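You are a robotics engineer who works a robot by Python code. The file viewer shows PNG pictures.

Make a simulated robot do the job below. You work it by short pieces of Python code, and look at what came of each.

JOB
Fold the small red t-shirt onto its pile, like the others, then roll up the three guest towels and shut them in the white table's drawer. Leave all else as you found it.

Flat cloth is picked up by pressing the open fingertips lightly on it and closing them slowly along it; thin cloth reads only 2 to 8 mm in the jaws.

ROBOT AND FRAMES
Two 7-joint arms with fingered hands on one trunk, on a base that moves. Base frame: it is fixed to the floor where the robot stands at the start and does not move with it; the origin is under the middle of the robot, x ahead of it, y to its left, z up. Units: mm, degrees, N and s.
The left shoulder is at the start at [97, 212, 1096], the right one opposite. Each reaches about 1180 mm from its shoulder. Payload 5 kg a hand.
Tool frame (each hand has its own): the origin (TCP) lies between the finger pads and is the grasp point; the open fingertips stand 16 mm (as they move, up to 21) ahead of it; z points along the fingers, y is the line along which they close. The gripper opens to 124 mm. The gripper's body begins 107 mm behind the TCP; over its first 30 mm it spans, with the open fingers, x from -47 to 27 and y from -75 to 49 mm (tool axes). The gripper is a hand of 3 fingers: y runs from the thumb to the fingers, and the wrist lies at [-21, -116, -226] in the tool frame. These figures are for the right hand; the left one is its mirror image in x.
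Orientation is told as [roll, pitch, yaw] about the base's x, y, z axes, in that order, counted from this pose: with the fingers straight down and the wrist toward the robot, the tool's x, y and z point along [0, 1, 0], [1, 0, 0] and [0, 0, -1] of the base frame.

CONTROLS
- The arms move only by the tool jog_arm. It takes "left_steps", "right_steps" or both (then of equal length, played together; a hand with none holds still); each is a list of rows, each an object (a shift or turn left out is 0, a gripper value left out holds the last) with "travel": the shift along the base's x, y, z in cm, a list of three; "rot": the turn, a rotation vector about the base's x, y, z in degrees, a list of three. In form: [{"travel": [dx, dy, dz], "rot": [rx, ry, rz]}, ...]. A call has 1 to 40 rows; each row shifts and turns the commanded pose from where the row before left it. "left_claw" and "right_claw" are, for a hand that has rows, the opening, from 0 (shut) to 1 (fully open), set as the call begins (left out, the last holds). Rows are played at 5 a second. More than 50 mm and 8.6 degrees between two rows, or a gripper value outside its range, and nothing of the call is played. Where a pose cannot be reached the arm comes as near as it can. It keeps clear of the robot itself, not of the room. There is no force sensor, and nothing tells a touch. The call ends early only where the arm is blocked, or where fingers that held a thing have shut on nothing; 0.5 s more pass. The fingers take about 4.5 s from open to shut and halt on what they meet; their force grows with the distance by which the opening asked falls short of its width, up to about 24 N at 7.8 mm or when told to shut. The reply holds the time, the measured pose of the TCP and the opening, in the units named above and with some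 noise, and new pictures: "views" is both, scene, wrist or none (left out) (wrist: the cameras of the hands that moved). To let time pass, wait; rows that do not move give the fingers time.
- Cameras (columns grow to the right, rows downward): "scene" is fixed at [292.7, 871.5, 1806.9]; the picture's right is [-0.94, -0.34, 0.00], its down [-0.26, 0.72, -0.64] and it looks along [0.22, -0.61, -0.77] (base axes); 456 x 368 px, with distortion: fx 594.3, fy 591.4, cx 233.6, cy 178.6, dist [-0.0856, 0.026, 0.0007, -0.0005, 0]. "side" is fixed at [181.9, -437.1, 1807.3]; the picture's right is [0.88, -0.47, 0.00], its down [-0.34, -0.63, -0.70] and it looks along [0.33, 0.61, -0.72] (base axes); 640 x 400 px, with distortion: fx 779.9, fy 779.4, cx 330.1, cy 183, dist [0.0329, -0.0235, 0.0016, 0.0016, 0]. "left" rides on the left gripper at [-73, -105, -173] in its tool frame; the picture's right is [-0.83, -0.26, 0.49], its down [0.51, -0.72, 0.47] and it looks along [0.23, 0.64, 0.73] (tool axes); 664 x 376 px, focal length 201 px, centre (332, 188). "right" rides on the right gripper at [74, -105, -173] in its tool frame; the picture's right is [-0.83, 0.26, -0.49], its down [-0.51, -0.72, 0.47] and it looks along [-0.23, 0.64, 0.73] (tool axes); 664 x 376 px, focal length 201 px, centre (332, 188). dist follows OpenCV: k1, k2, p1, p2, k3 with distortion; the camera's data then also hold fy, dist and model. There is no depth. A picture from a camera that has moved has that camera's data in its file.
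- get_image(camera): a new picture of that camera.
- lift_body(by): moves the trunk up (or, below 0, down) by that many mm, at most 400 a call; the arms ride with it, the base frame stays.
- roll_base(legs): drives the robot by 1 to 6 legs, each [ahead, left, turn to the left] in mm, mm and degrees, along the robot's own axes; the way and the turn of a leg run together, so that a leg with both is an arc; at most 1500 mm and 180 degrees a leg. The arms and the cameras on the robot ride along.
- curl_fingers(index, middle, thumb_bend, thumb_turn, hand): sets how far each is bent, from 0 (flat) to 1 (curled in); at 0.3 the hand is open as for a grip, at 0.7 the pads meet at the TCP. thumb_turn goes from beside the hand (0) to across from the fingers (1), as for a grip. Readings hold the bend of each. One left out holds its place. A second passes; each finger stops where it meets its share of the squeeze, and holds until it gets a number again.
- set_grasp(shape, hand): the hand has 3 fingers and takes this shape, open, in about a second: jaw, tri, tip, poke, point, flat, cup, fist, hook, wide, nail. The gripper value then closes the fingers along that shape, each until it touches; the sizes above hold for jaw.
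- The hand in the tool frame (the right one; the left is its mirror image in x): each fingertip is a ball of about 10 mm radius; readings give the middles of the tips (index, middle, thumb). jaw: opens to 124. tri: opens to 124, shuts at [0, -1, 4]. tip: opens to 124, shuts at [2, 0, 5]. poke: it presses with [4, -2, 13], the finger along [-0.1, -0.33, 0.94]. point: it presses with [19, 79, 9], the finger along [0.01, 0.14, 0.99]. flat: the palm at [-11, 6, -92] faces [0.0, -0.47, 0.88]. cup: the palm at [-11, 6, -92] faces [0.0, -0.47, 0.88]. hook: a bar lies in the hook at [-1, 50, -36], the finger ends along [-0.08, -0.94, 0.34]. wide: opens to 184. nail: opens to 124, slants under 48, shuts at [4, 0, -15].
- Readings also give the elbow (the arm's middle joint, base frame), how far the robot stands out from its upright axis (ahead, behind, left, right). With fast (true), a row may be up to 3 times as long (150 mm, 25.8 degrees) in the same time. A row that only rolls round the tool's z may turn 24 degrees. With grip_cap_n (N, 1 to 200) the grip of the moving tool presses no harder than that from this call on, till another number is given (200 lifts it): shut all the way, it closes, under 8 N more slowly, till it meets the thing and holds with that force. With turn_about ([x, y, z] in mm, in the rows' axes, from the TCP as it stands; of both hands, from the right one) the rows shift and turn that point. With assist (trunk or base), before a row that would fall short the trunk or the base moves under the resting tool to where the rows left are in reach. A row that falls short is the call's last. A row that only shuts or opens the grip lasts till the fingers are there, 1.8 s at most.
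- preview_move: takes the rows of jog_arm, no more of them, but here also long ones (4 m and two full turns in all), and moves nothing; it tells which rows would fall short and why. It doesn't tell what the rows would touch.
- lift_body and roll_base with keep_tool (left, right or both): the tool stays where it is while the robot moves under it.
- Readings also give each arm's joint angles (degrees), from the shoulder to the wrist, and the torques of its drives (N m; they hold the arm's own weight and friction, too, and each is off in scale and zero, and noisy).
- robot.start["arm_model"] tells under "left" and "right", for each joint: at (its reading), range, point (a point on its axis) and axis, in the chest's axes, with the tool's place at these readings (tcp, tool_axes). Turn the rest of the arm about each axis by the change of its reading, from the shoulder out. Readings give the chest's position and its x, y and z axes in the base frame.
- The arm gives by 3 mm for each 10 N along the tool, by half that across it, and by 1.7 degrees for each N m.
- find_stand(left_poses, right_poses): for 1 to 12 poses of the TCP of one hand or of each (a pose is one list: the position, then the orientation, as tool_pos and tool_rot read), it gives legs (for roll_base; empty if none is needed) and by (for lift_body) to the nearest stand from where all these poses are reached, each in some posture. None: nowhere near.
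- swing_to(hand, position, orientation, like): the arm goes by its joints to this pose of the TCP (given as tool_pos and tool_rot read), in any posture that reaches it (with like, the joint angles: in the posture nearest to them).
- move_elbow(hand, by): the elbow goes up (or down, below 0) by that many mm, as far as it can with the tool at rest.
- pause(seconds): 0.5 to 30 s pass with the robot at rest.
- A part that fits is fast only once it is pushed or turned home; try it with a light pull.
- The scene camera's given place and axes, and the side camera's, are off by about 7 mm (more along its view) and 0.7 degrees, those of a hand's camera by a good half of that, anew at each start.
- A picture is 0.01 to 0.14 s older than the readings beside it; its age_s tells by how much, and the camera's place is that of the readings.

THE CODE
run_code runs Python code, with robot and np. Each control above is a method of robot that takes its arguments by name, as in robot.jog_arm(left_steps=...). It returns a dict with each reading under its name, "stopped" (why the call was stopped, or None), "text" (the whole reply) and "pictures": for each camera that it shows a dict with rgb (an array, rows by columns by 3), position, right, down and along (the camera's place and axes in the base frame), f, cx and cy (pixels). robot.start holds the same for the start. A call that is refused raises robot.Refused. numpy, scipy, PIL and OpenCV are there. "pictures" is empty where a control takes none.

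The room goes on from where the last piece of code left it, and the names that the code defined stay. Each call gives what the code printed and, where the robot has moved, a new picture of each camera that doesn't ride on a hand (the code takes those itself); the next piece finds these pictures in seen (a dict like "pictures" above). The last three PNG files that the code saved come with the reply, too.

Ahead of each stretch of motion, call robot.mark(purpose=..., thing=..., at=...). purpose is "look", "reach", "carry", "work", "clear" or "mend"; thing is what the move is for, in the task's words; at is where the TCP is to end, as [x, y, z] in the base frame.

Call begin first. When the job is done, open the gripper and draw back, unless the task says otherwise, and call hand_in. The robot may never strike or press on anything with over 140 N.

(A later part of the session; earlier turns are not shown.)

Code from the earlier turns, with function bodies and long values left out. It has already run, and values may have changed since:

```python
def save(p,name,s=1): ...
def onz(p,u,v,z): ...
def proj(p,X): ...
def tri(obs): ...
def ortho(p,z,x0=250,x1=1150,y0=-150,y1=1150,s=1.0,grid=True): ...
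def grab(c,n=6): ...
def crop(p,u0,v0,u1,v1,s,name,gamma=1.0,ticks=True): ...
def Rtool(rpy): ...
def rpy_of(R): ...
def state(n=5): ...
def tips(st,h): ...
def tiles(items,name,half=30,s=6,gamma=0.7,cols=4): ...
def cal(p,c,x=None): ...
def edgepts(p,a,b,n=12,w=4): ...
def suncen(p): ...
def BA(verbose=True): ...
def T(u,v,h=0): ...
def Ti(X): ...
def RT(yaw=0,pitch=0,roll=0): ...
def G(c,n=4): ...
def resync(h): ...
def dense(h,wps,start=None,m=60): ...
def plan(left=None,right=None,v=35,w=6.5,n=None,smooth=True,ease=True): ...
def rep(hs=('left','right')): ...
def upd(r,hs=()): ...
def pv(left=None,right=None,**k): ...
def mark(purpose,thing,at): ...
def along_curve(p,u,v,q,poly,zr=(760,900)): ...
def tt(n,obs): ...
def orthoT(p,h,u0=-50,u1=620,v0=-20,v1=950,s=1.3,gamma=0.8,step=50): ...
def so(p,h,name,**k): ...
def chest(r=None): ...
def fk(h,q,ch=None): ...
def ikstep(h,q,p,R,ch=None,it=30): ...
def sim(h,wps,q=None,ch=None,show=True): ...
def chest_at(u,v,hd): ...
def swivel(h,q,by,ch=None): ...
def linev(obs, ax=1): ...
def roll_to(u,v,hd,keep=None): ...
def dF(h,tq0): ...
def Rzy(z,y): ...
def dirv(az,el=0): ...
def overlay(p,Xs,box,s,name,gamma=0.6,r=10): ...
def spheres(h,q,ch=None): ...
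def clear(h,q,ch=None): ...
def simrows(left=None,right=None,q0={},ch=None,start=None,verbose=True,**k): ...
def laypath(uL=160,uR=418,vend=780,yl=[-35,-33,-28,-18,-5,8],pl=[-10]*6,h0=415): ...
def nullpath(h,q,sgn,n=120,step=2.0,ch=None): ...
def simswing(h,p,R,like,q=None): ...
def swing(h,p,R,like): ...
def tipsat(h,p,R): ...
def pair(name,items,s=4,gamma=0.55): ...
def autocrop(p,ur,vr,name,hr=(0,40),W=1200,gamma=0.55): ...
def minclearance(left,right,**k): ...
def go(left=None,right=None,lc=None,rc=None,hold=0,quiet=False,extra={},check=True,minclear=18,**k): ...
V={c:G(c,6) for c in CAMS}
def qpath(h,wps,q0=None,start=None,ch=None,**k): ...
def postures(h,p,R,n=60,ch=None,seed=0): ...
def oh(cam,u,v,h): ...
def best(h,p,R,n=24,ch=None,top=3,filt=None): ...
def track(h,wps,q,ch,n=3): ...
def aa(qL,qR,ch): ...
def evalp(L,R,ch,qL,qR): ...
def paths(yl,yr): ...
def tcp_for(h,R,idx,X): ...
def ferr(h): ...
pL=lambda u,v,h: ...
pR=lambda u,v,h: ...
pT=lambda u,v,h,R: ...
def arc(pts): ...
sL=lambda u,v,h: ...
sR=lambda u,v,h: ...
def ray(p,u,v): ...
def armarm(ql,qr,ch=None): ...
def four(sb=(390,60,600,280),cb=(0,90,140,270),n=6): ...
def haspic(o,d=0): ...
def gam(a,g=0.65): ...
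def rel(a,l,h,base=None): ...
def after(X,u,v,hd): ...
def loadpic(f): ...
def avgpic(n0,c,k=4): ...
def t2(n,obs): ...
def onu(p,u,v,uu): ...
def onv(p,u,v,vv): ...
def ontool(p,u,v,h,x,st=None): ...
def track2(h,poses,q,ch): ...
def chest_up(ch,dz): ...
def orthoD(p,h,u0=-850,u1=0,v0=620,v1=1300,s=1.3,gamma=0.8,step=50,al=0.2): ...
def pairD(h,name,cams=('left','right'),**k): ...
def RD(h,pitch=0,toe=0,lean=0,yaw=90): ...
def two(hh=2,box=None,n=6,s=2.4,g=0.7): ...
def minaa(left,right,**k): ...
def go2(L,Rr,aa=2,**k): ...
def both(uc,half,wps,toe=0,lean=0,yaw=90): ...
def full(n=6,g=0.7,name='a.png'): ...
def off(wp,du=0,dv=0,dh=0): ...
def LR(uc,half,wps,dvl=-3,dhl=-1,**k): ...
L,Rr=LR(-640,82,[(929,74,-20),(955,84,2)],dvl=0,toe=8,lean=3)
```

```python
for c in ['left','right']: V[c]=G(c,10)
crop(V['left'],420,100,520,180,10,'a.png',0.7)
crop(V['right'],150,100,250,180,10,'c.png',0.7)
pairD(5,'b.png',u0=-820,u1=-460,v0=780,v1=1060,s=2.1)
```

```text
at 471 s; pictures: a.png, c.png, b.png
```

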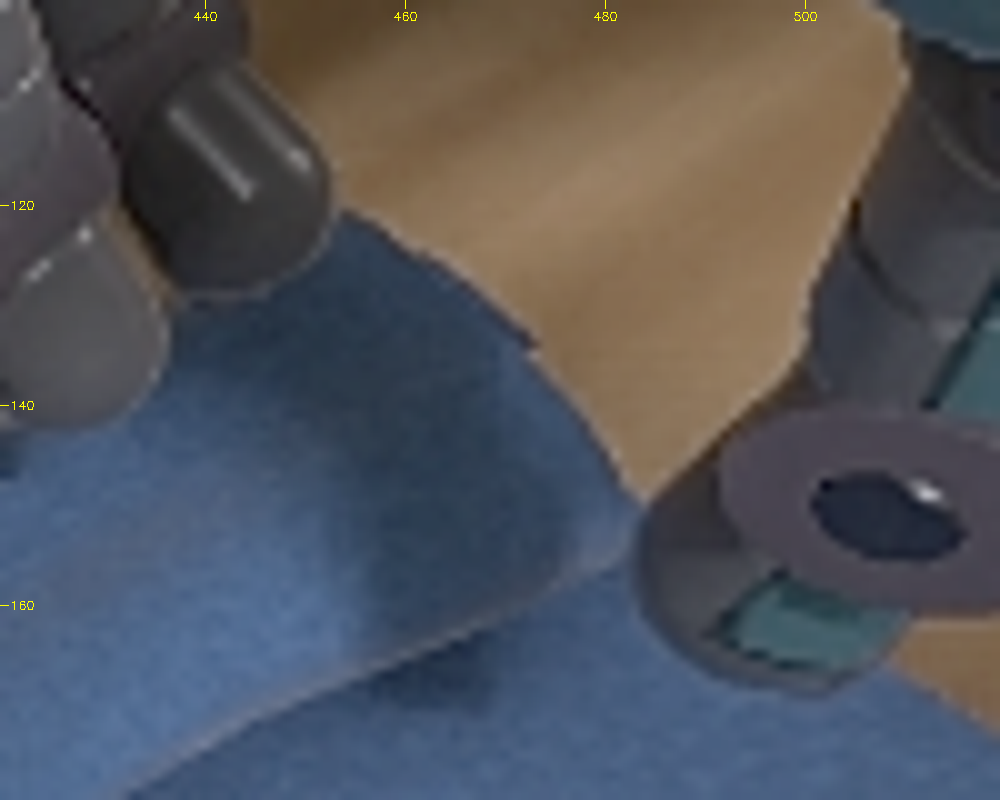

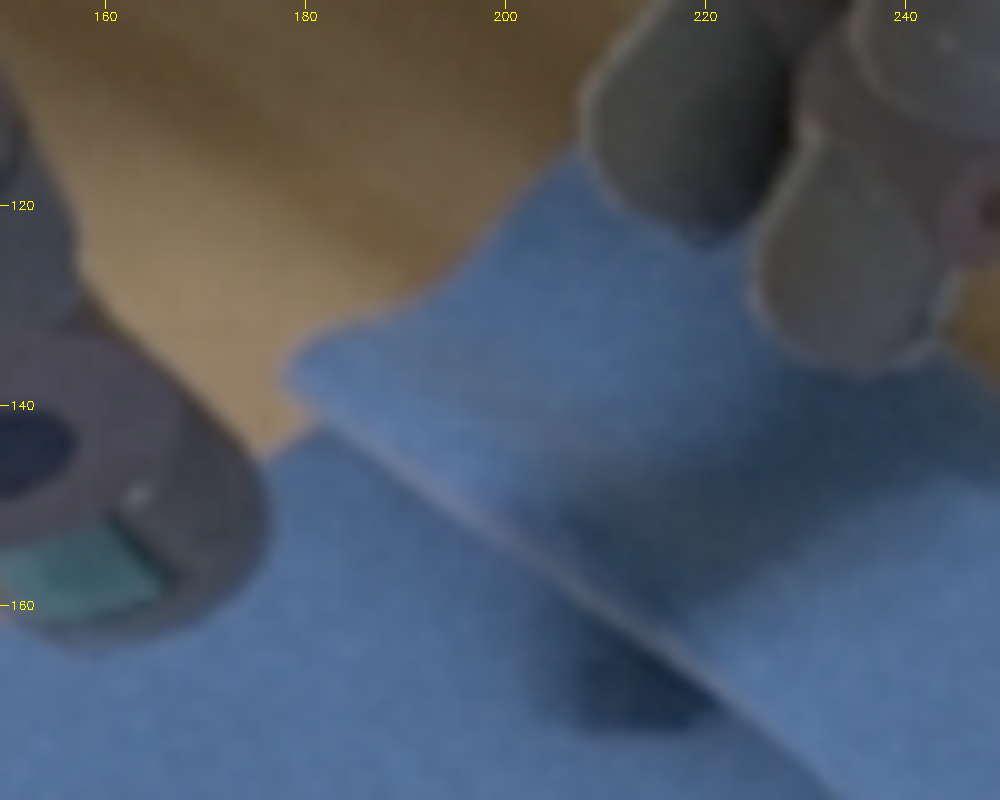

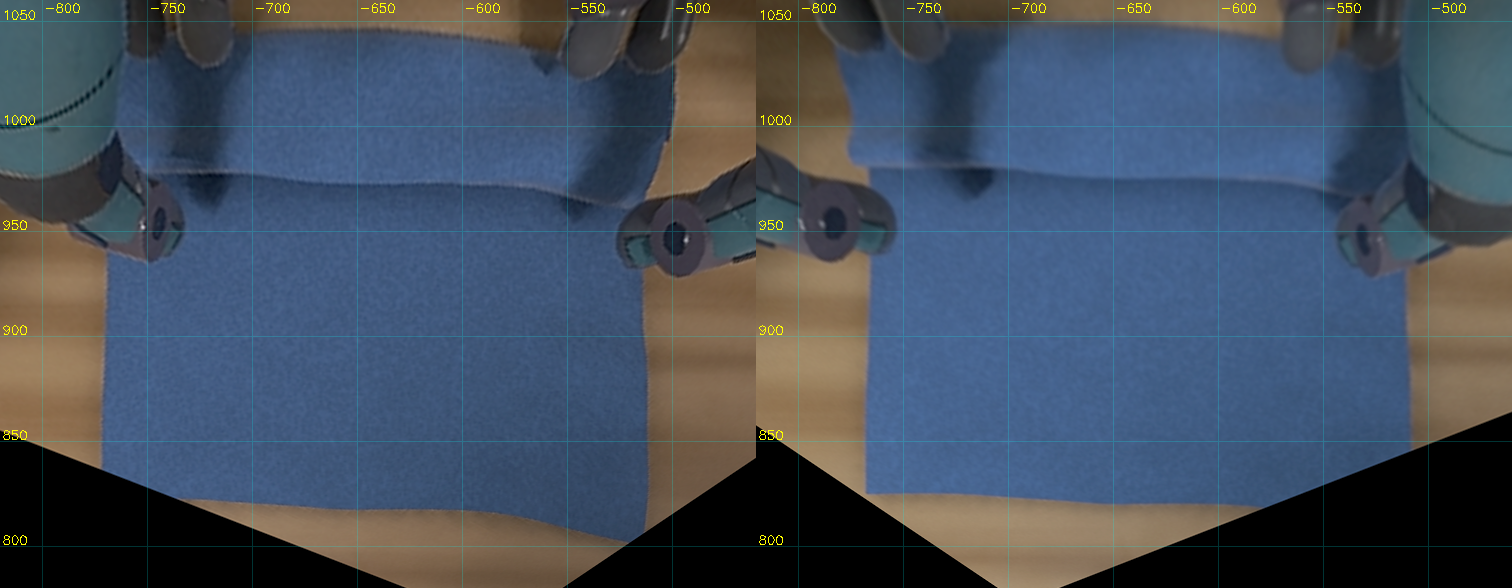

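```python
L,Rr=LR(-640,82,[(1006,66,8),(1011,50,10),(1011,23.5,10)],dvl=7,dhl=-1.5,toe=8,lean=3)
go2(L,Rr,lc=0.28,rc=0.28,v=15)
L,Rr=LR(-640,82,[(1010,23.5,9),(1007,25,5)],dvl=7,dhl=-2,toe=8,lean=3)
go2(L,Rr,lc=0,rc=0,n=7,ease=False)
L,Rr=LR(-640,83,[(1004,48,-3),(976,62,-18)],dvl=5,toe=7,lean=3)
go2(L,Rr,v=12,w=4.5)
two(20,(-820,-460,820,1080),s=2.1)
```

```text
t 473.1 rows 9 clear (30, 'hand', 'towels', 'right', 8)
left T [-722.6 1018.1   22.2] base [-389.2  790.1  798.2] rot [-3.0, 10.3, 93.8] err [-0.6 -0.   0.2] 0.3 w 35.0 
   tips [[-7.3, 26.7, 4.6], [15.0, 26.8, 5.3], [0.4, -28.0, 2.6]] tip h [13.3 11.4 24.6] 
   q [66.3, 29.9, -60.3, 79.6, 41.0, -66.3, 39.3] tq [34.68, 3.34, 19.01, 10.73, -0.12, 0.85, 0.12] elb [-620.9, 322.0, 1064.0]
right T [-557.4 1011.7   25.2] base [-226.2  817.7  801.2] rot [3.1, 10.0, 109.8] err [0.5 0.8 1.7] 0.1 w 34.4 
   tips [[8.4, 26.6, 4.6], [-15.1, 27.3, 3.8], [-0.5, -28.5, 4.0]] tip h [16.5 15.9 26.2] 
   q [70.1, 25.4, -66.2, 77.6, 42.2, -65.1, 40.0] tq [54.67, 6.31, 17.11, 10.08, -0.27, 0.48, -0.41] elb [174.8, 481.9, 1075.0]
t 475.0 rows 7 clear (30, 'hand', 'towels', 'right', 0)
left T [-721.9 1014.5   24.6] base [-387.8  786.7  800.6] rot [-3.0, 4.9, 93.9] err [-0.   0.5  1.6] 0.1 w 1.9 
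   tips [[-7.6, 0.9, 4.8], [16.0, 4.8, 5.0], [-0.9, -22.6, 3.8]] tip h [20.1 18.4 22.8] 
   q [64.1, 31.8, -59.9, 84.2, 35.7, -63.2, 42.8] tq [31.12, 5.69, 17.04, 8.52, -0.12, 0.04, -0.07] elb [-632.0, 304.2, 1056.0]
right T [-558.6 1007.3   26.5] base [-226.5  813.2  802.5] rot [3.2, 5.2, 110.1] err [-0.7  0.2  1.5] 0.4 w 5.9 
   tips [[8.8, 3.8, 4.4], [-15.8, 5.7, 4.8], [0.8, -23.6, 4.6]] tip h [22.3 20.3 24.1] 
   q [68.2, 27.3, -65.9, 81.9, 37.5, -62.2, 43.0] tq [52.13, 9.01, 16.33, 10.25, -0.66, 0.31, -0.26] elb [191.1, 471.9, 1065.9]
t 477.4 rows 7 clear (41, 'hand', 'towels', 'right', 0)
left T [-723.2  981.7   60.4] base [-382.3  754.3  836.4] rot [-3.0, -17.8, 95.0] err [-0.3  0.6 -0.6] 0.3 w 0.0 
   tips [[-6.6, 1.6, 4.3], [14.9, 3.9, 4.3], [-1.1, -18.9, 4.0]] tip h [57.1 56.8 50.9] 
   q [52.9, 38.6, -56.9, 101.9, 6.8, -54.5, 60.3] tq [29.25, 7.17, 20.61, 11.34, -0.83, 0.72, 0.04] elb [-668.0, 221.1, 1024.0]
right T [-556.9  977.3   61.6] base [-218.7  784.1  837.6] rot [3.2, -17.7, 109.0] err [-0.2  1.2 -0.4] 0.4 w 0.0 
   tips [[8.8, 3.8, 4.4], [-14.5, 3.1, 4.3], [1.7, -18.3, 4.2]] tip h [59.  57.7 52.1] 
   q [58.2, 34.9, -63.6, 99.8, 8.0, -53.6, 60.9] tq [47.86, 11.58, 20.48, 12.99, -1.19, 0.56, -0.33] elb [259.1, 412.0, 1031.9]
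at 477 s; pictures: scene, side, a.png, b.png
```

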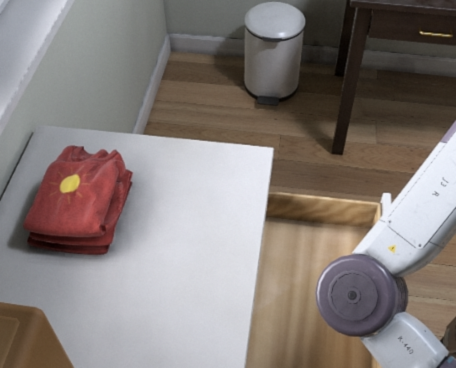

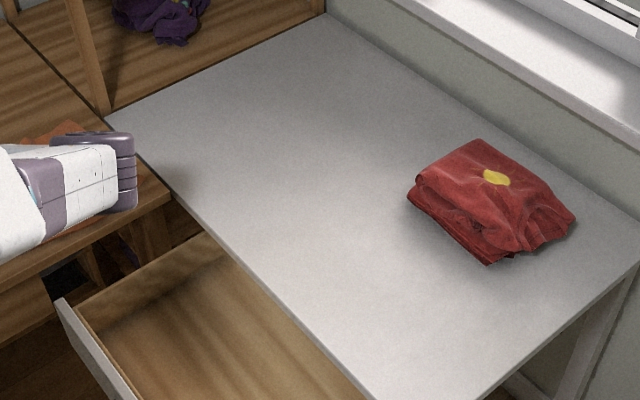

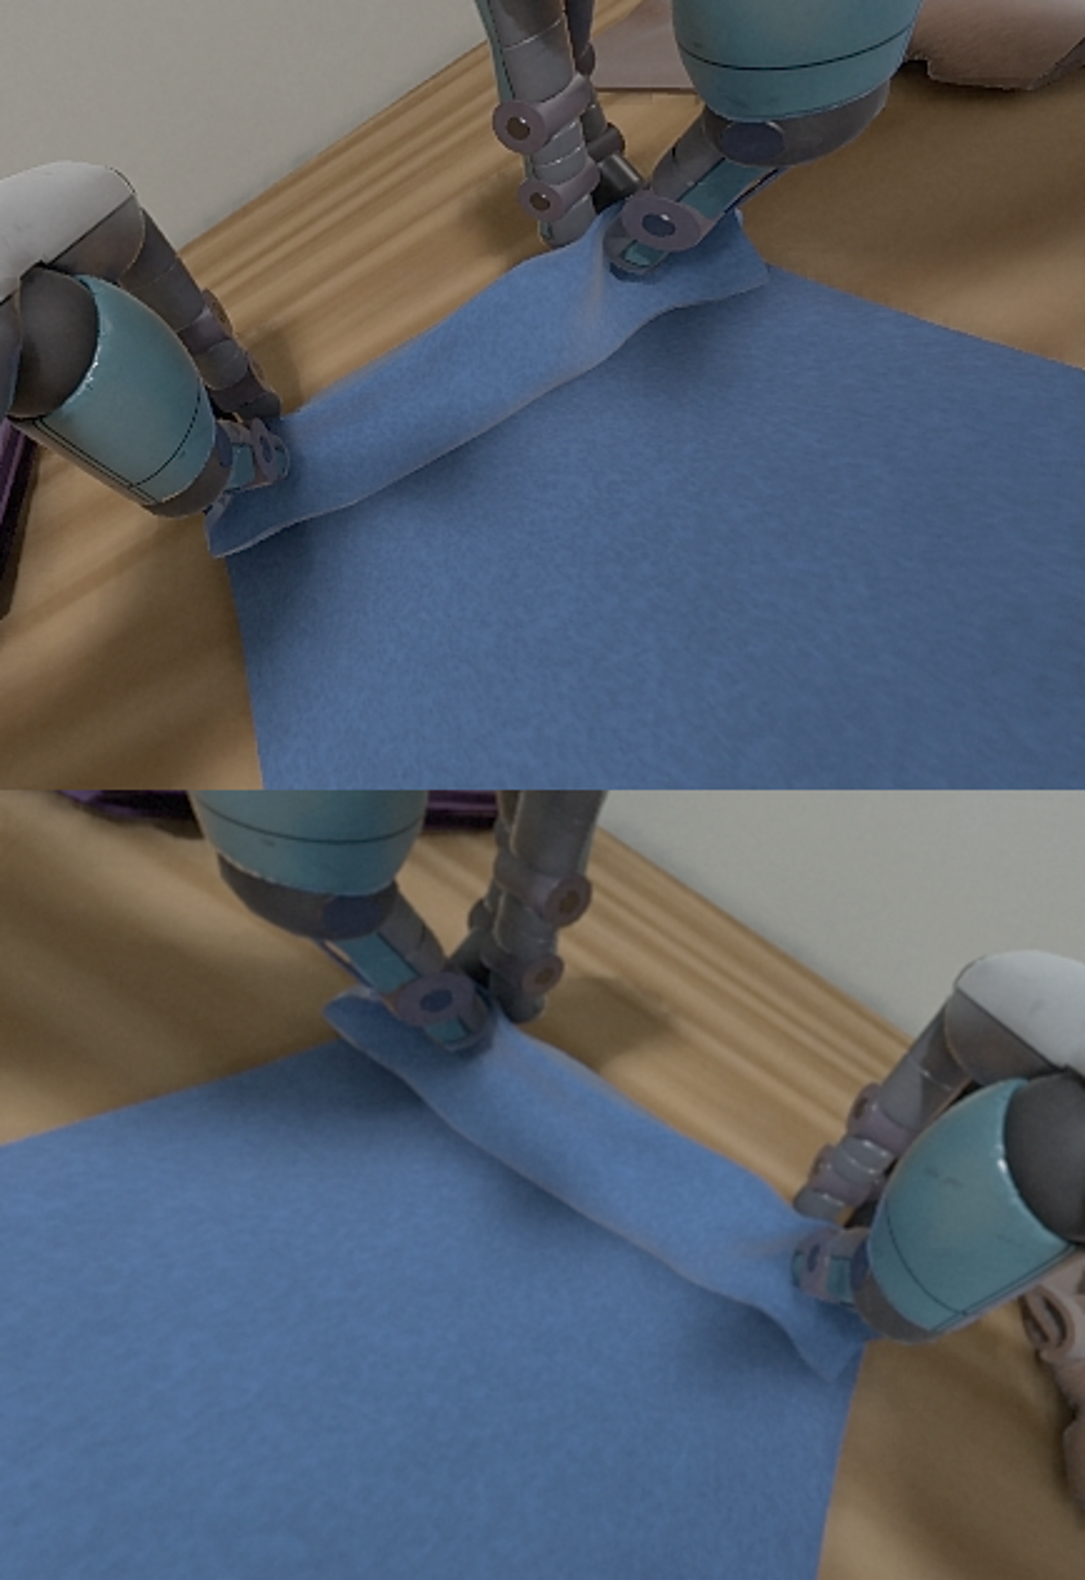

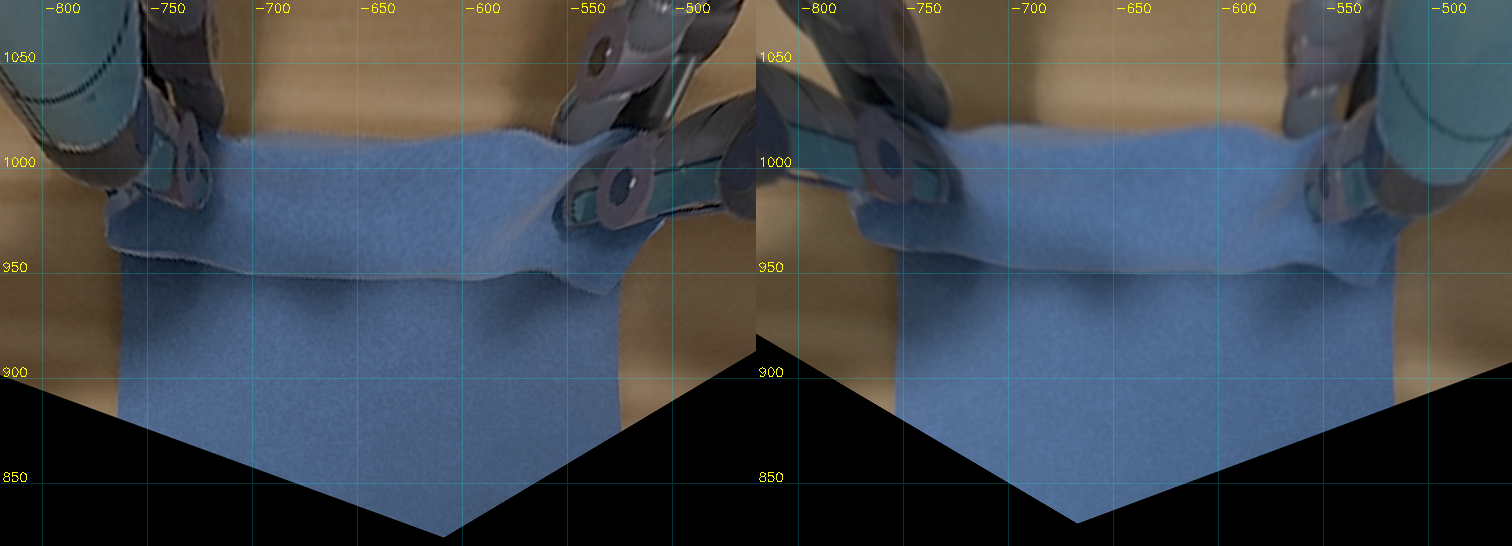

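```python
L,Rr=LR(-640,83,[(944,58,-28),(914,43,-33)],dvl=5,toe=6,lean=3)
go2(L,Rr,v=12,w=4,quiet=True)
L,Rr=LR(-640,83,[(911,48,-30)],dvl=5,toe=6,lean=3)
go2(L,Rr,lc=0.38,rc=0.38,n=5,ease=False,quiet=True)
L,Rr=LR(-640,82,[(910,74,-20),(942,80,5)],dvl=3,toe=8,lean=3)
go2(L,Rr,v=16,w=5,hold=1)
two(25,(-820,-460,780,1060),s=2.1)
```

```text
t 483.1 rows 10 clear (71, 'hand', 'towels', 'right', 0)
left T [-722.1  945.2   78.8] base [-373.8  718.8  854.8] rot [-2.9, 5.1, 93.8] err [-0.2  0.1 -0.2] 0.1 w 46.8 
   tips [[-8.2, 33.0, 4.5], [15.6, 34.3, 4.7], [0.1, -34.9, 3.6]] tip h [71.8 70.3 78.3] 
   q [61.4, 37.3, -57.3, 99.9, 34.8, -72.1, 47.9] tq [31.18, 5.52, 20.78, 10.76, -0.31, 1.01, 0.11] elb [-666.1, 269.1, 1058.9]
right T [-557.4  942.4   79.7] base [-212.   749.9  855.7] rot [3.0, 5.2, 109.8] err [ 0.5  0.5 -0.3] 0.2 w 47.4 
   tips [[8.3, 34.0, 4.9], [-15.5, 33.2, 4.5], [-0.6, -35.2, 3.5]] tip h [72.2 71.4 79.4] 
   q [66.5, 32.9, -64.1, 97.4, 36.1, -70.7, 48.7] tq [53.12, 8.32, 20.96, 12.24, -0.63, 0.82, -0.25] elb [237.0, 456.0, 1071.1]
at 483 s; pictures: scene, side, a.png, b.png
```

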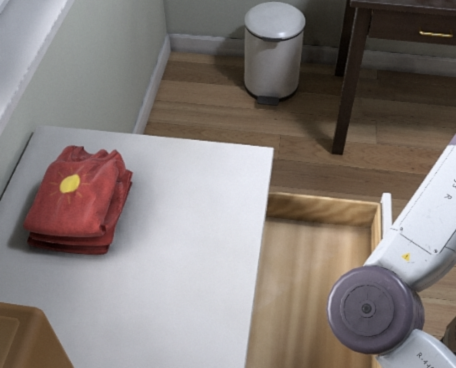

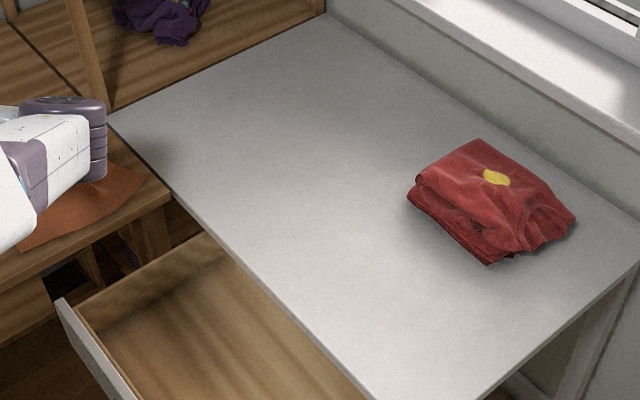

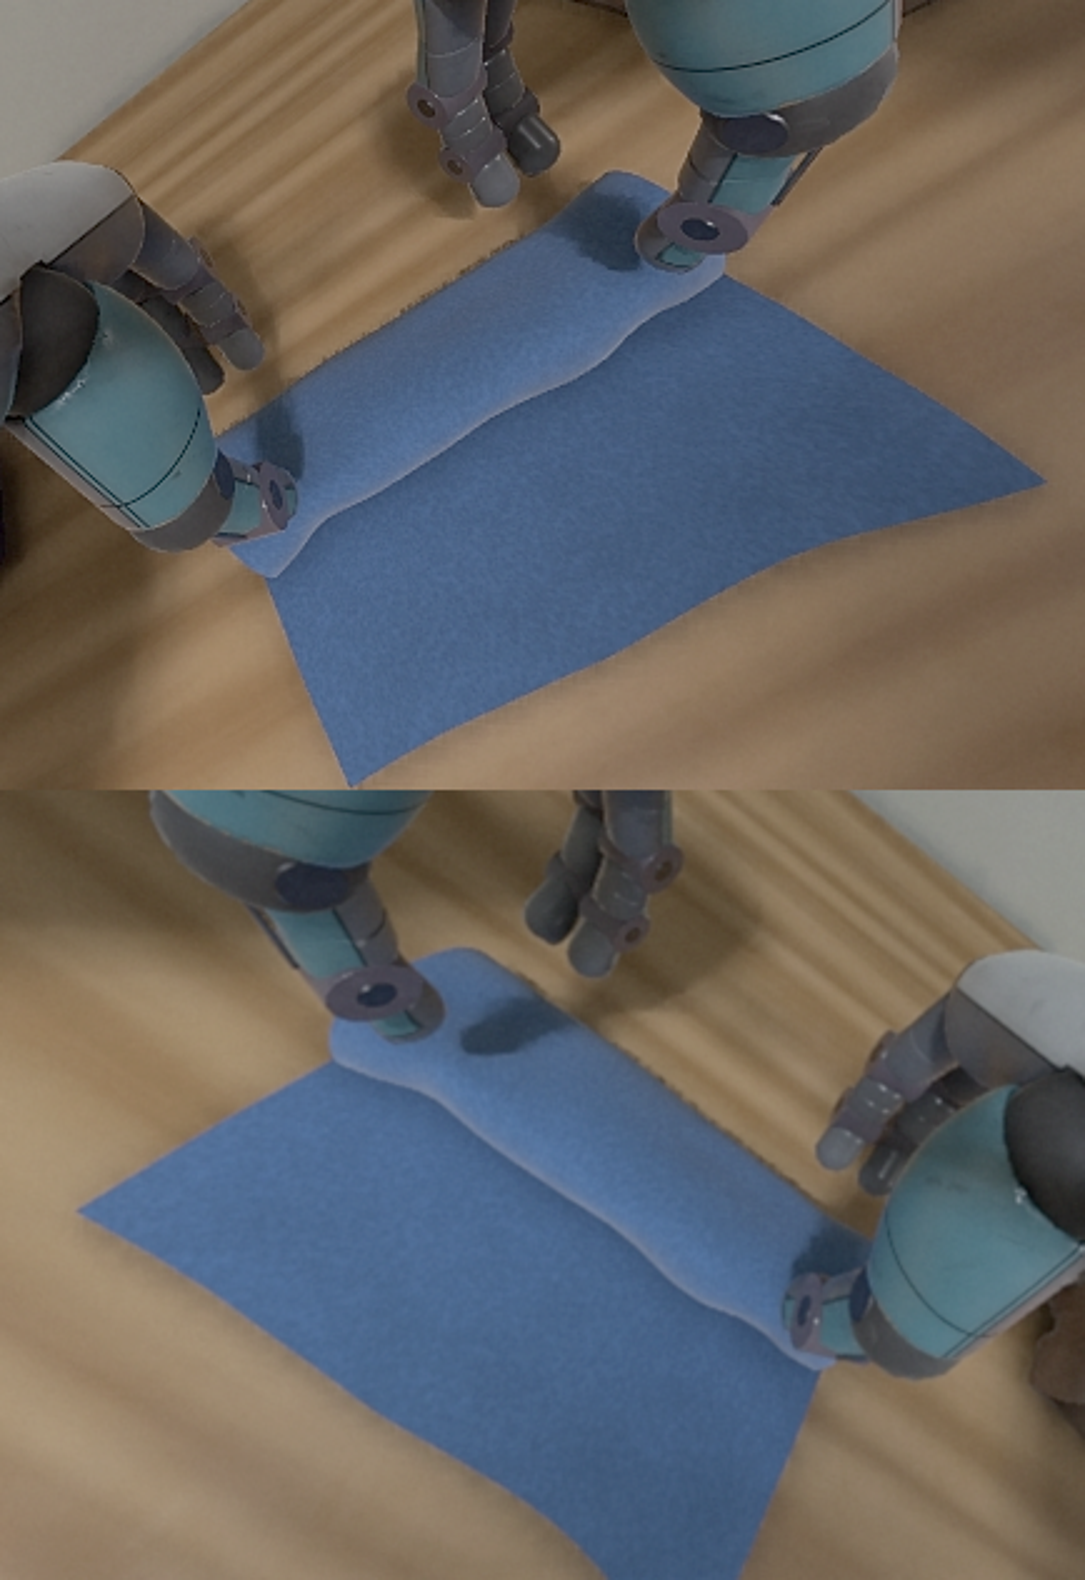

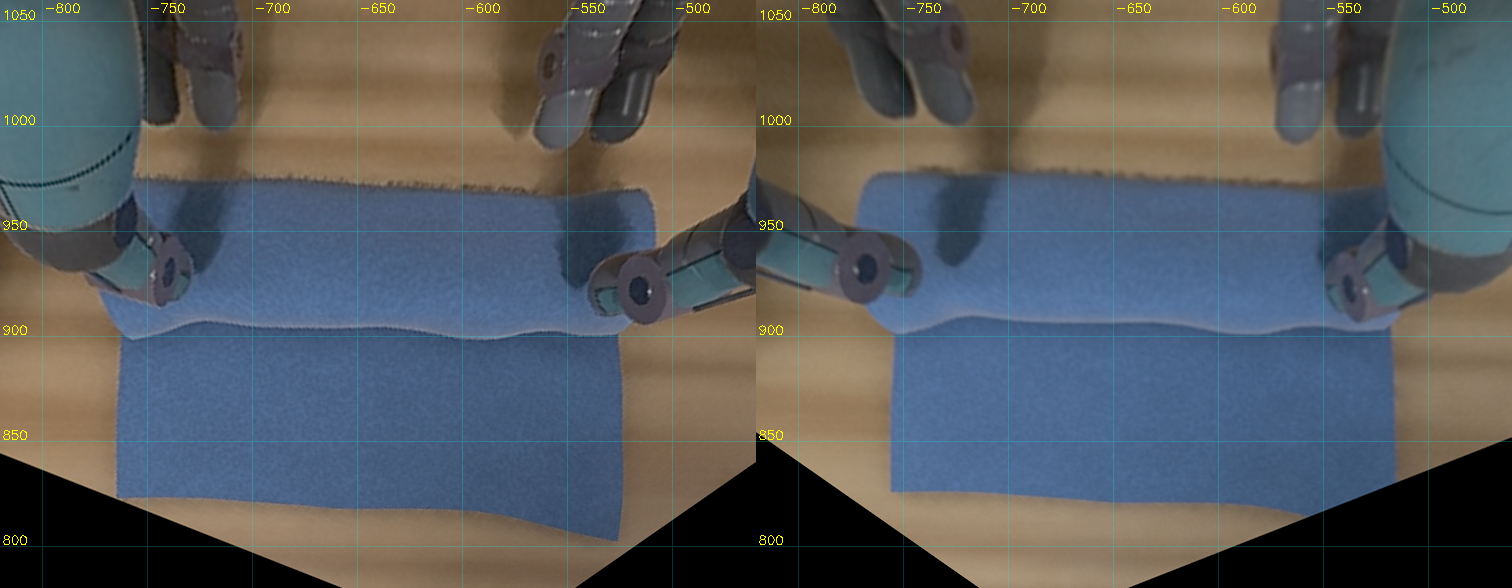

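```python
L,Rr=LR(-640,82,[(955,58,11),(955,24.5,12)],dvl=6,dhl=-2,toe=8,lean=3)
go2(L,Rr,lc=0.3,rc=0.3,v=13)
L,Rr=LR(-640,82,[(954,24.5,11),(951,26,7)],dvl=6,dhl=-2,toe=8,lean=3)
go2(L,Rr,lc=0,rc=0,n=7,ease=False)
L,Rr=LR(-640,83,[(946,52,-3),(912,67,-18)],dvl=5,toe=7,lean=3)
go2(L,Rr,v=13,w=4.5)
two(20,(-820,-460,760,1020),s=2.1)
```

```text
arm-arm (0, 'cam', 'cam')
Traceback (most recent call last):
  File "code220", line 2, in <module>
    go2(L,Rr,lc=0.3,rc=0.3,v=13)
    ~~~^^^^^^^^^^^^^^^^^^^^^^^^^
  File "code203", line 14, in go2
    if m[0]<aa: print('arm-arm',m);raise RuntimeError('arm-arm')
                                   ^^^^^^^^^^^^^^^^^^^^^^^^^^^^^
RuntimeError: arm-arm
at 483 s; pictures: none, as the robot has not moved
```

```python
L,Rr=LR(-640,83,[(955,58,11),(955,24.5,12)],dvl=6,dhl=-2,toe=10,lean=3.5)
go2(L,Rr,lc=0.3,rc=0.3,v=13)
L,Rr=LR(-640,83,[(954,24.5,11),(951,26,7)],dvl=6,dhl=-2,toe=10,lean=3.5)
go2(L,Rr,lc=0,rc=0,n=7,ease=False)
L,Rr=LR(-640,84,[(946,52,-3),(912,67,-18)],dvl=5,toe=8,lean=3)
go2(L,Rr,v=13,w=4.5)
two(20,(-820,-460,760,1020),s=2.1)
```

```text
t 485.0 rows 7 clear (29, 'hand', 'towels', 'right', 6)
left T [-723.3  961.9   23.5] base [-378.4  734.9  799.5] rot [-3.7, 12.1, 92.0] err [-0.5  0.8  1. ] 0.3 w 36.3 
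   tips [[-8.5, 28.2, 4.2], [15.1, 29.0, 4.8], [0.6, -29.5, 4.4]] tip h [14.  11.8 25.4] 
   q [62.5, 33.5, -59.1, 88.6, 41.1, -69.7, 40.9] tq [31.63, 4.45, 18.33, 9.69, 0.01, 0.62, 0.03] elb [-642.1, 289.9, 1053.1]
right T [-556.5  955.9   26.2] base [-213.9  763.3  802.2] rot [3.7, 12.4, 112.0] err [0.3 1.  1.7] 0.5 w 39.1 
   tips [[8.1, 28.4, 5.6], [-16.3, 28.8, 5.3], [0.1, -30.2, 3.4]] tip h [15.2 13.8 29.4] 
   q [66.8, 29.0, -64.8, 86.4, 42.7, -69.0, 40.8] tq [51.38, 7.65, 17.71, 11.28, -0.23, 0.31, -0.43] elb [206.1, 463.1, 1062.9]
t 486.9 rows 7 clear (30, 'hand', 'towels', 'right', 0)
left T [-723.1  957.4   25.9] base [-377.3  730.6  801.9] rot [-3.5, 7.5, 92.0] err [-0.2  0.4  1.9] 0.5 w 1.9 
   tips [[-9.8, 3.3, 5.4], [14.6, 2.3, 5.2], [0.3, -20.9, 3.9]] tip h [20.7 19.6 24.8] 
   q [60.6, 35.1, -58.8, 92.4, 36.6, -67.0, 43.5] tq [28.81, 6.79, 17.69, 8.77, -0.34, 0.51, -0.04] elb [-652.0, 274.1, 1048.1]
right T [-557.1  952.5   28.8] base [-213.8  759.8  804.8] rot [3.5, 7.3, 111.9] err [-0.4  1.4  2.8] 0.3 w 8.1 
   tips [[9.1, 3.8, 4.9], [-15.9, 4.8, 5.7], [0.4, -29.0, 3.7]] tip h [24.  21.6 28.8] 
   q [65.4, 31.0, -65.4, 90.4, 37.9, -65.7, 44.2] tq [46.29, 8.78, 15.96, 10.17, -0.23, 0.08, -0.39] elb [223.1, 452.9, 1058.9]
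t 489.6 rows 8 clear (41, 'hand', 'towels', 'right', 0)
left T [-724.7  918.    66.2] base [-370.7  691.7  842.2] rot [-3.2, -18.1, 93.8] err [-0.9  0.9  0.2] 0.2 w 0.0 
   tips [[-7.8, 4.3, 5.2], [16.7, 2.2, 4.3], [-0.7, -19.0, 3.7]] tip h [63.  61.9 56.8] 
   q [47.7, 42.4, -55.7, 111.4, 4.1, -57.2, 62.1] tq [25.33, 8.99, 19.64, 12.31, -0.81, 0.69, 0.0] elb [-686.9, 179.0, 1020.0]
right T [-556.1  911.9   66.6] base [-204.5  720.3  842.6] rot [3.0, -17.8, 109.7] err [-0.1 -0.1 -0.4] 0.2 w 0.0 
   tips [[10.7, 3.4, 5.9], [-16.0, 0.8, 4.0], [1.1, -20.2, 2.9]] tip h [62.6 62.2 57.7] 
   q [53.6, 38.7, -62.9, 109.7, 4.6, -57.7, 62.9] tq [43.39, 13.26, 19.54, 14.15, -1.18, 0.59, -0.38] elb [292.0, 382.1, 1024.0]
at 490 s; pictures: scene, side, a.png, b.png
```

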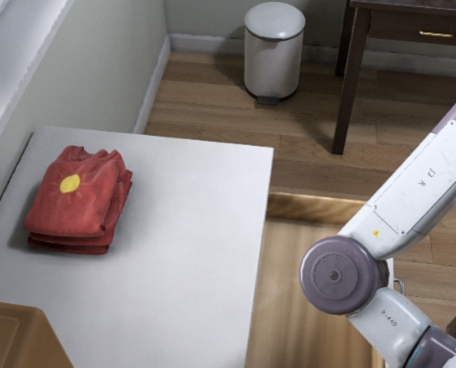

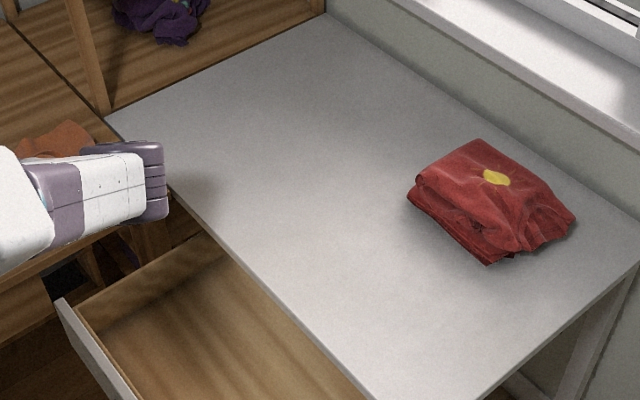

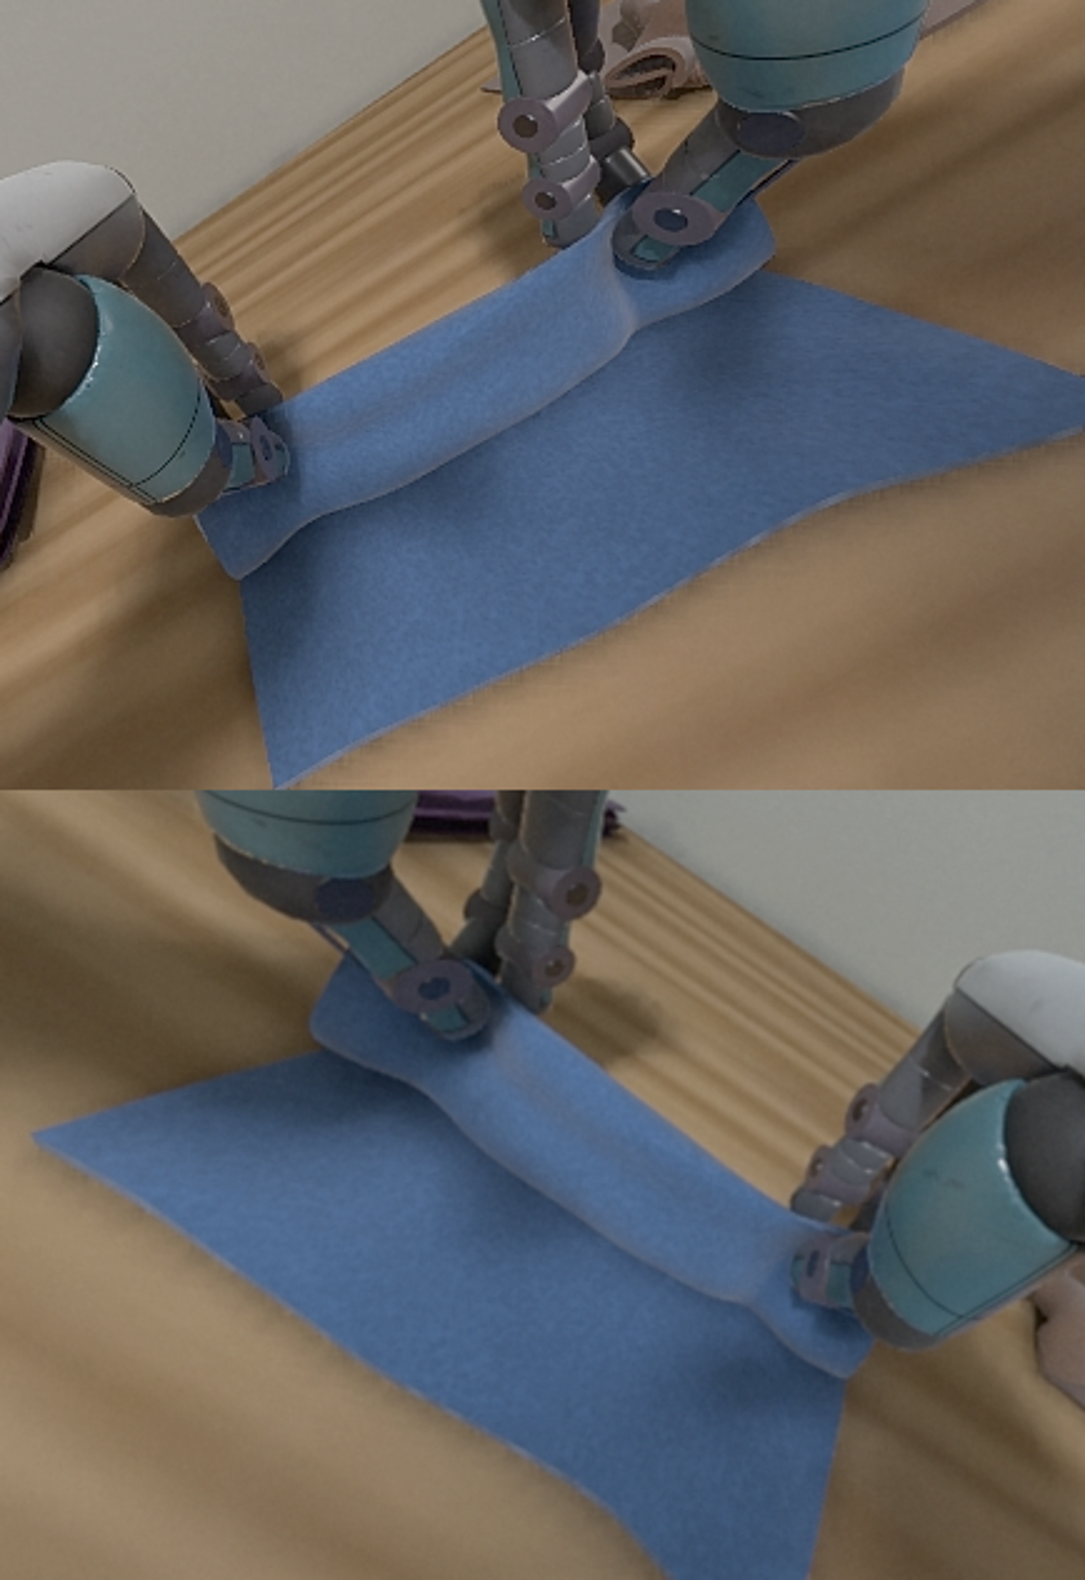

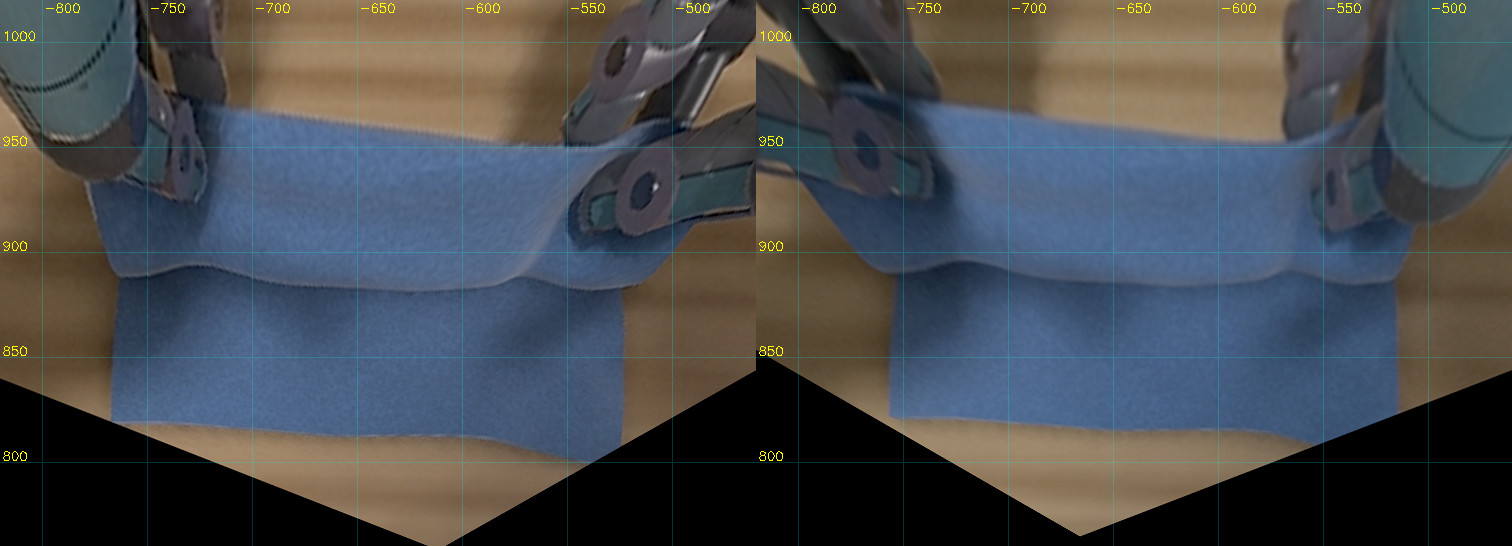

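```python
L,Rr=LR(-640,84,[(872,64,-27),(830,47,-32)],dvl=6,toe=6,lean=3)
go2(L,Rr,v=13,w=4,quiet=True)
L,Rr=LR(-640,84,[(827,51,-30)],dvl=6,toe=6,lean=3)
go2(L,Rr,lc=0.38,rc=0.38,n=5,ease=False,quiet=True)
L,Rr=LR(-640,76,[(826,78,-20,dict(half=82,toe=8)),(850,86,-3)],dvl=4,toe=11,lean=4)
go2(L,Rr,lc=0.68,rc=0.68,v=16,w=5,hold=1)
two(25,(-820,-460,740,980),s=2.1)
```

```text
t 495.6 rows 9 clear (74, 'hand', 'towels', 'right', 0)
left T [-716.9  854.    85.1] base [-350.   630.6  861.1] rot [-4.1, -2.8, 90.8] err [-0.9 -0.2  0.1] 0.2 w 85.6 
   tips [[-8.4, 52.0, 5.5], [14.7, 51.8, 5.0], [-0.2, -52.5, 4.3]] tip h [82.8 81.6 78.3] 
   q [51.8, 44.1, -56.2, 116.8, 24.0, -69.2, 54.8] tq [24.87, 8.14, 20.03, 12.36, -0.58, 1.13, 0.17] elb [-700.0, 194.0, 1044.1]
right T [-564.2  850.3   85.7] base [-199.8  658.3  861.7] rot [3.9, -2.8, 113.1] err [-0.3  0.2 -0.3] 0.3 w 82.2 
   tips [[7.9, 52.3, 5.0], [-16.0, 51.7, 5.4], [-0.3, -52.1, 3.0]] tip h [83.8 81.8 80.1] 
   q [57.5, 39.9, -62.9, 114.7, 24.7, -68.9, 54.9] tq [43.43, 11.97, 20.33, 13.25, -0.96, 0.88, -0.26] elb [297.2, 400.1, 1047.9]
at 496 s; pictures: scene, side, a.png, b.png
```

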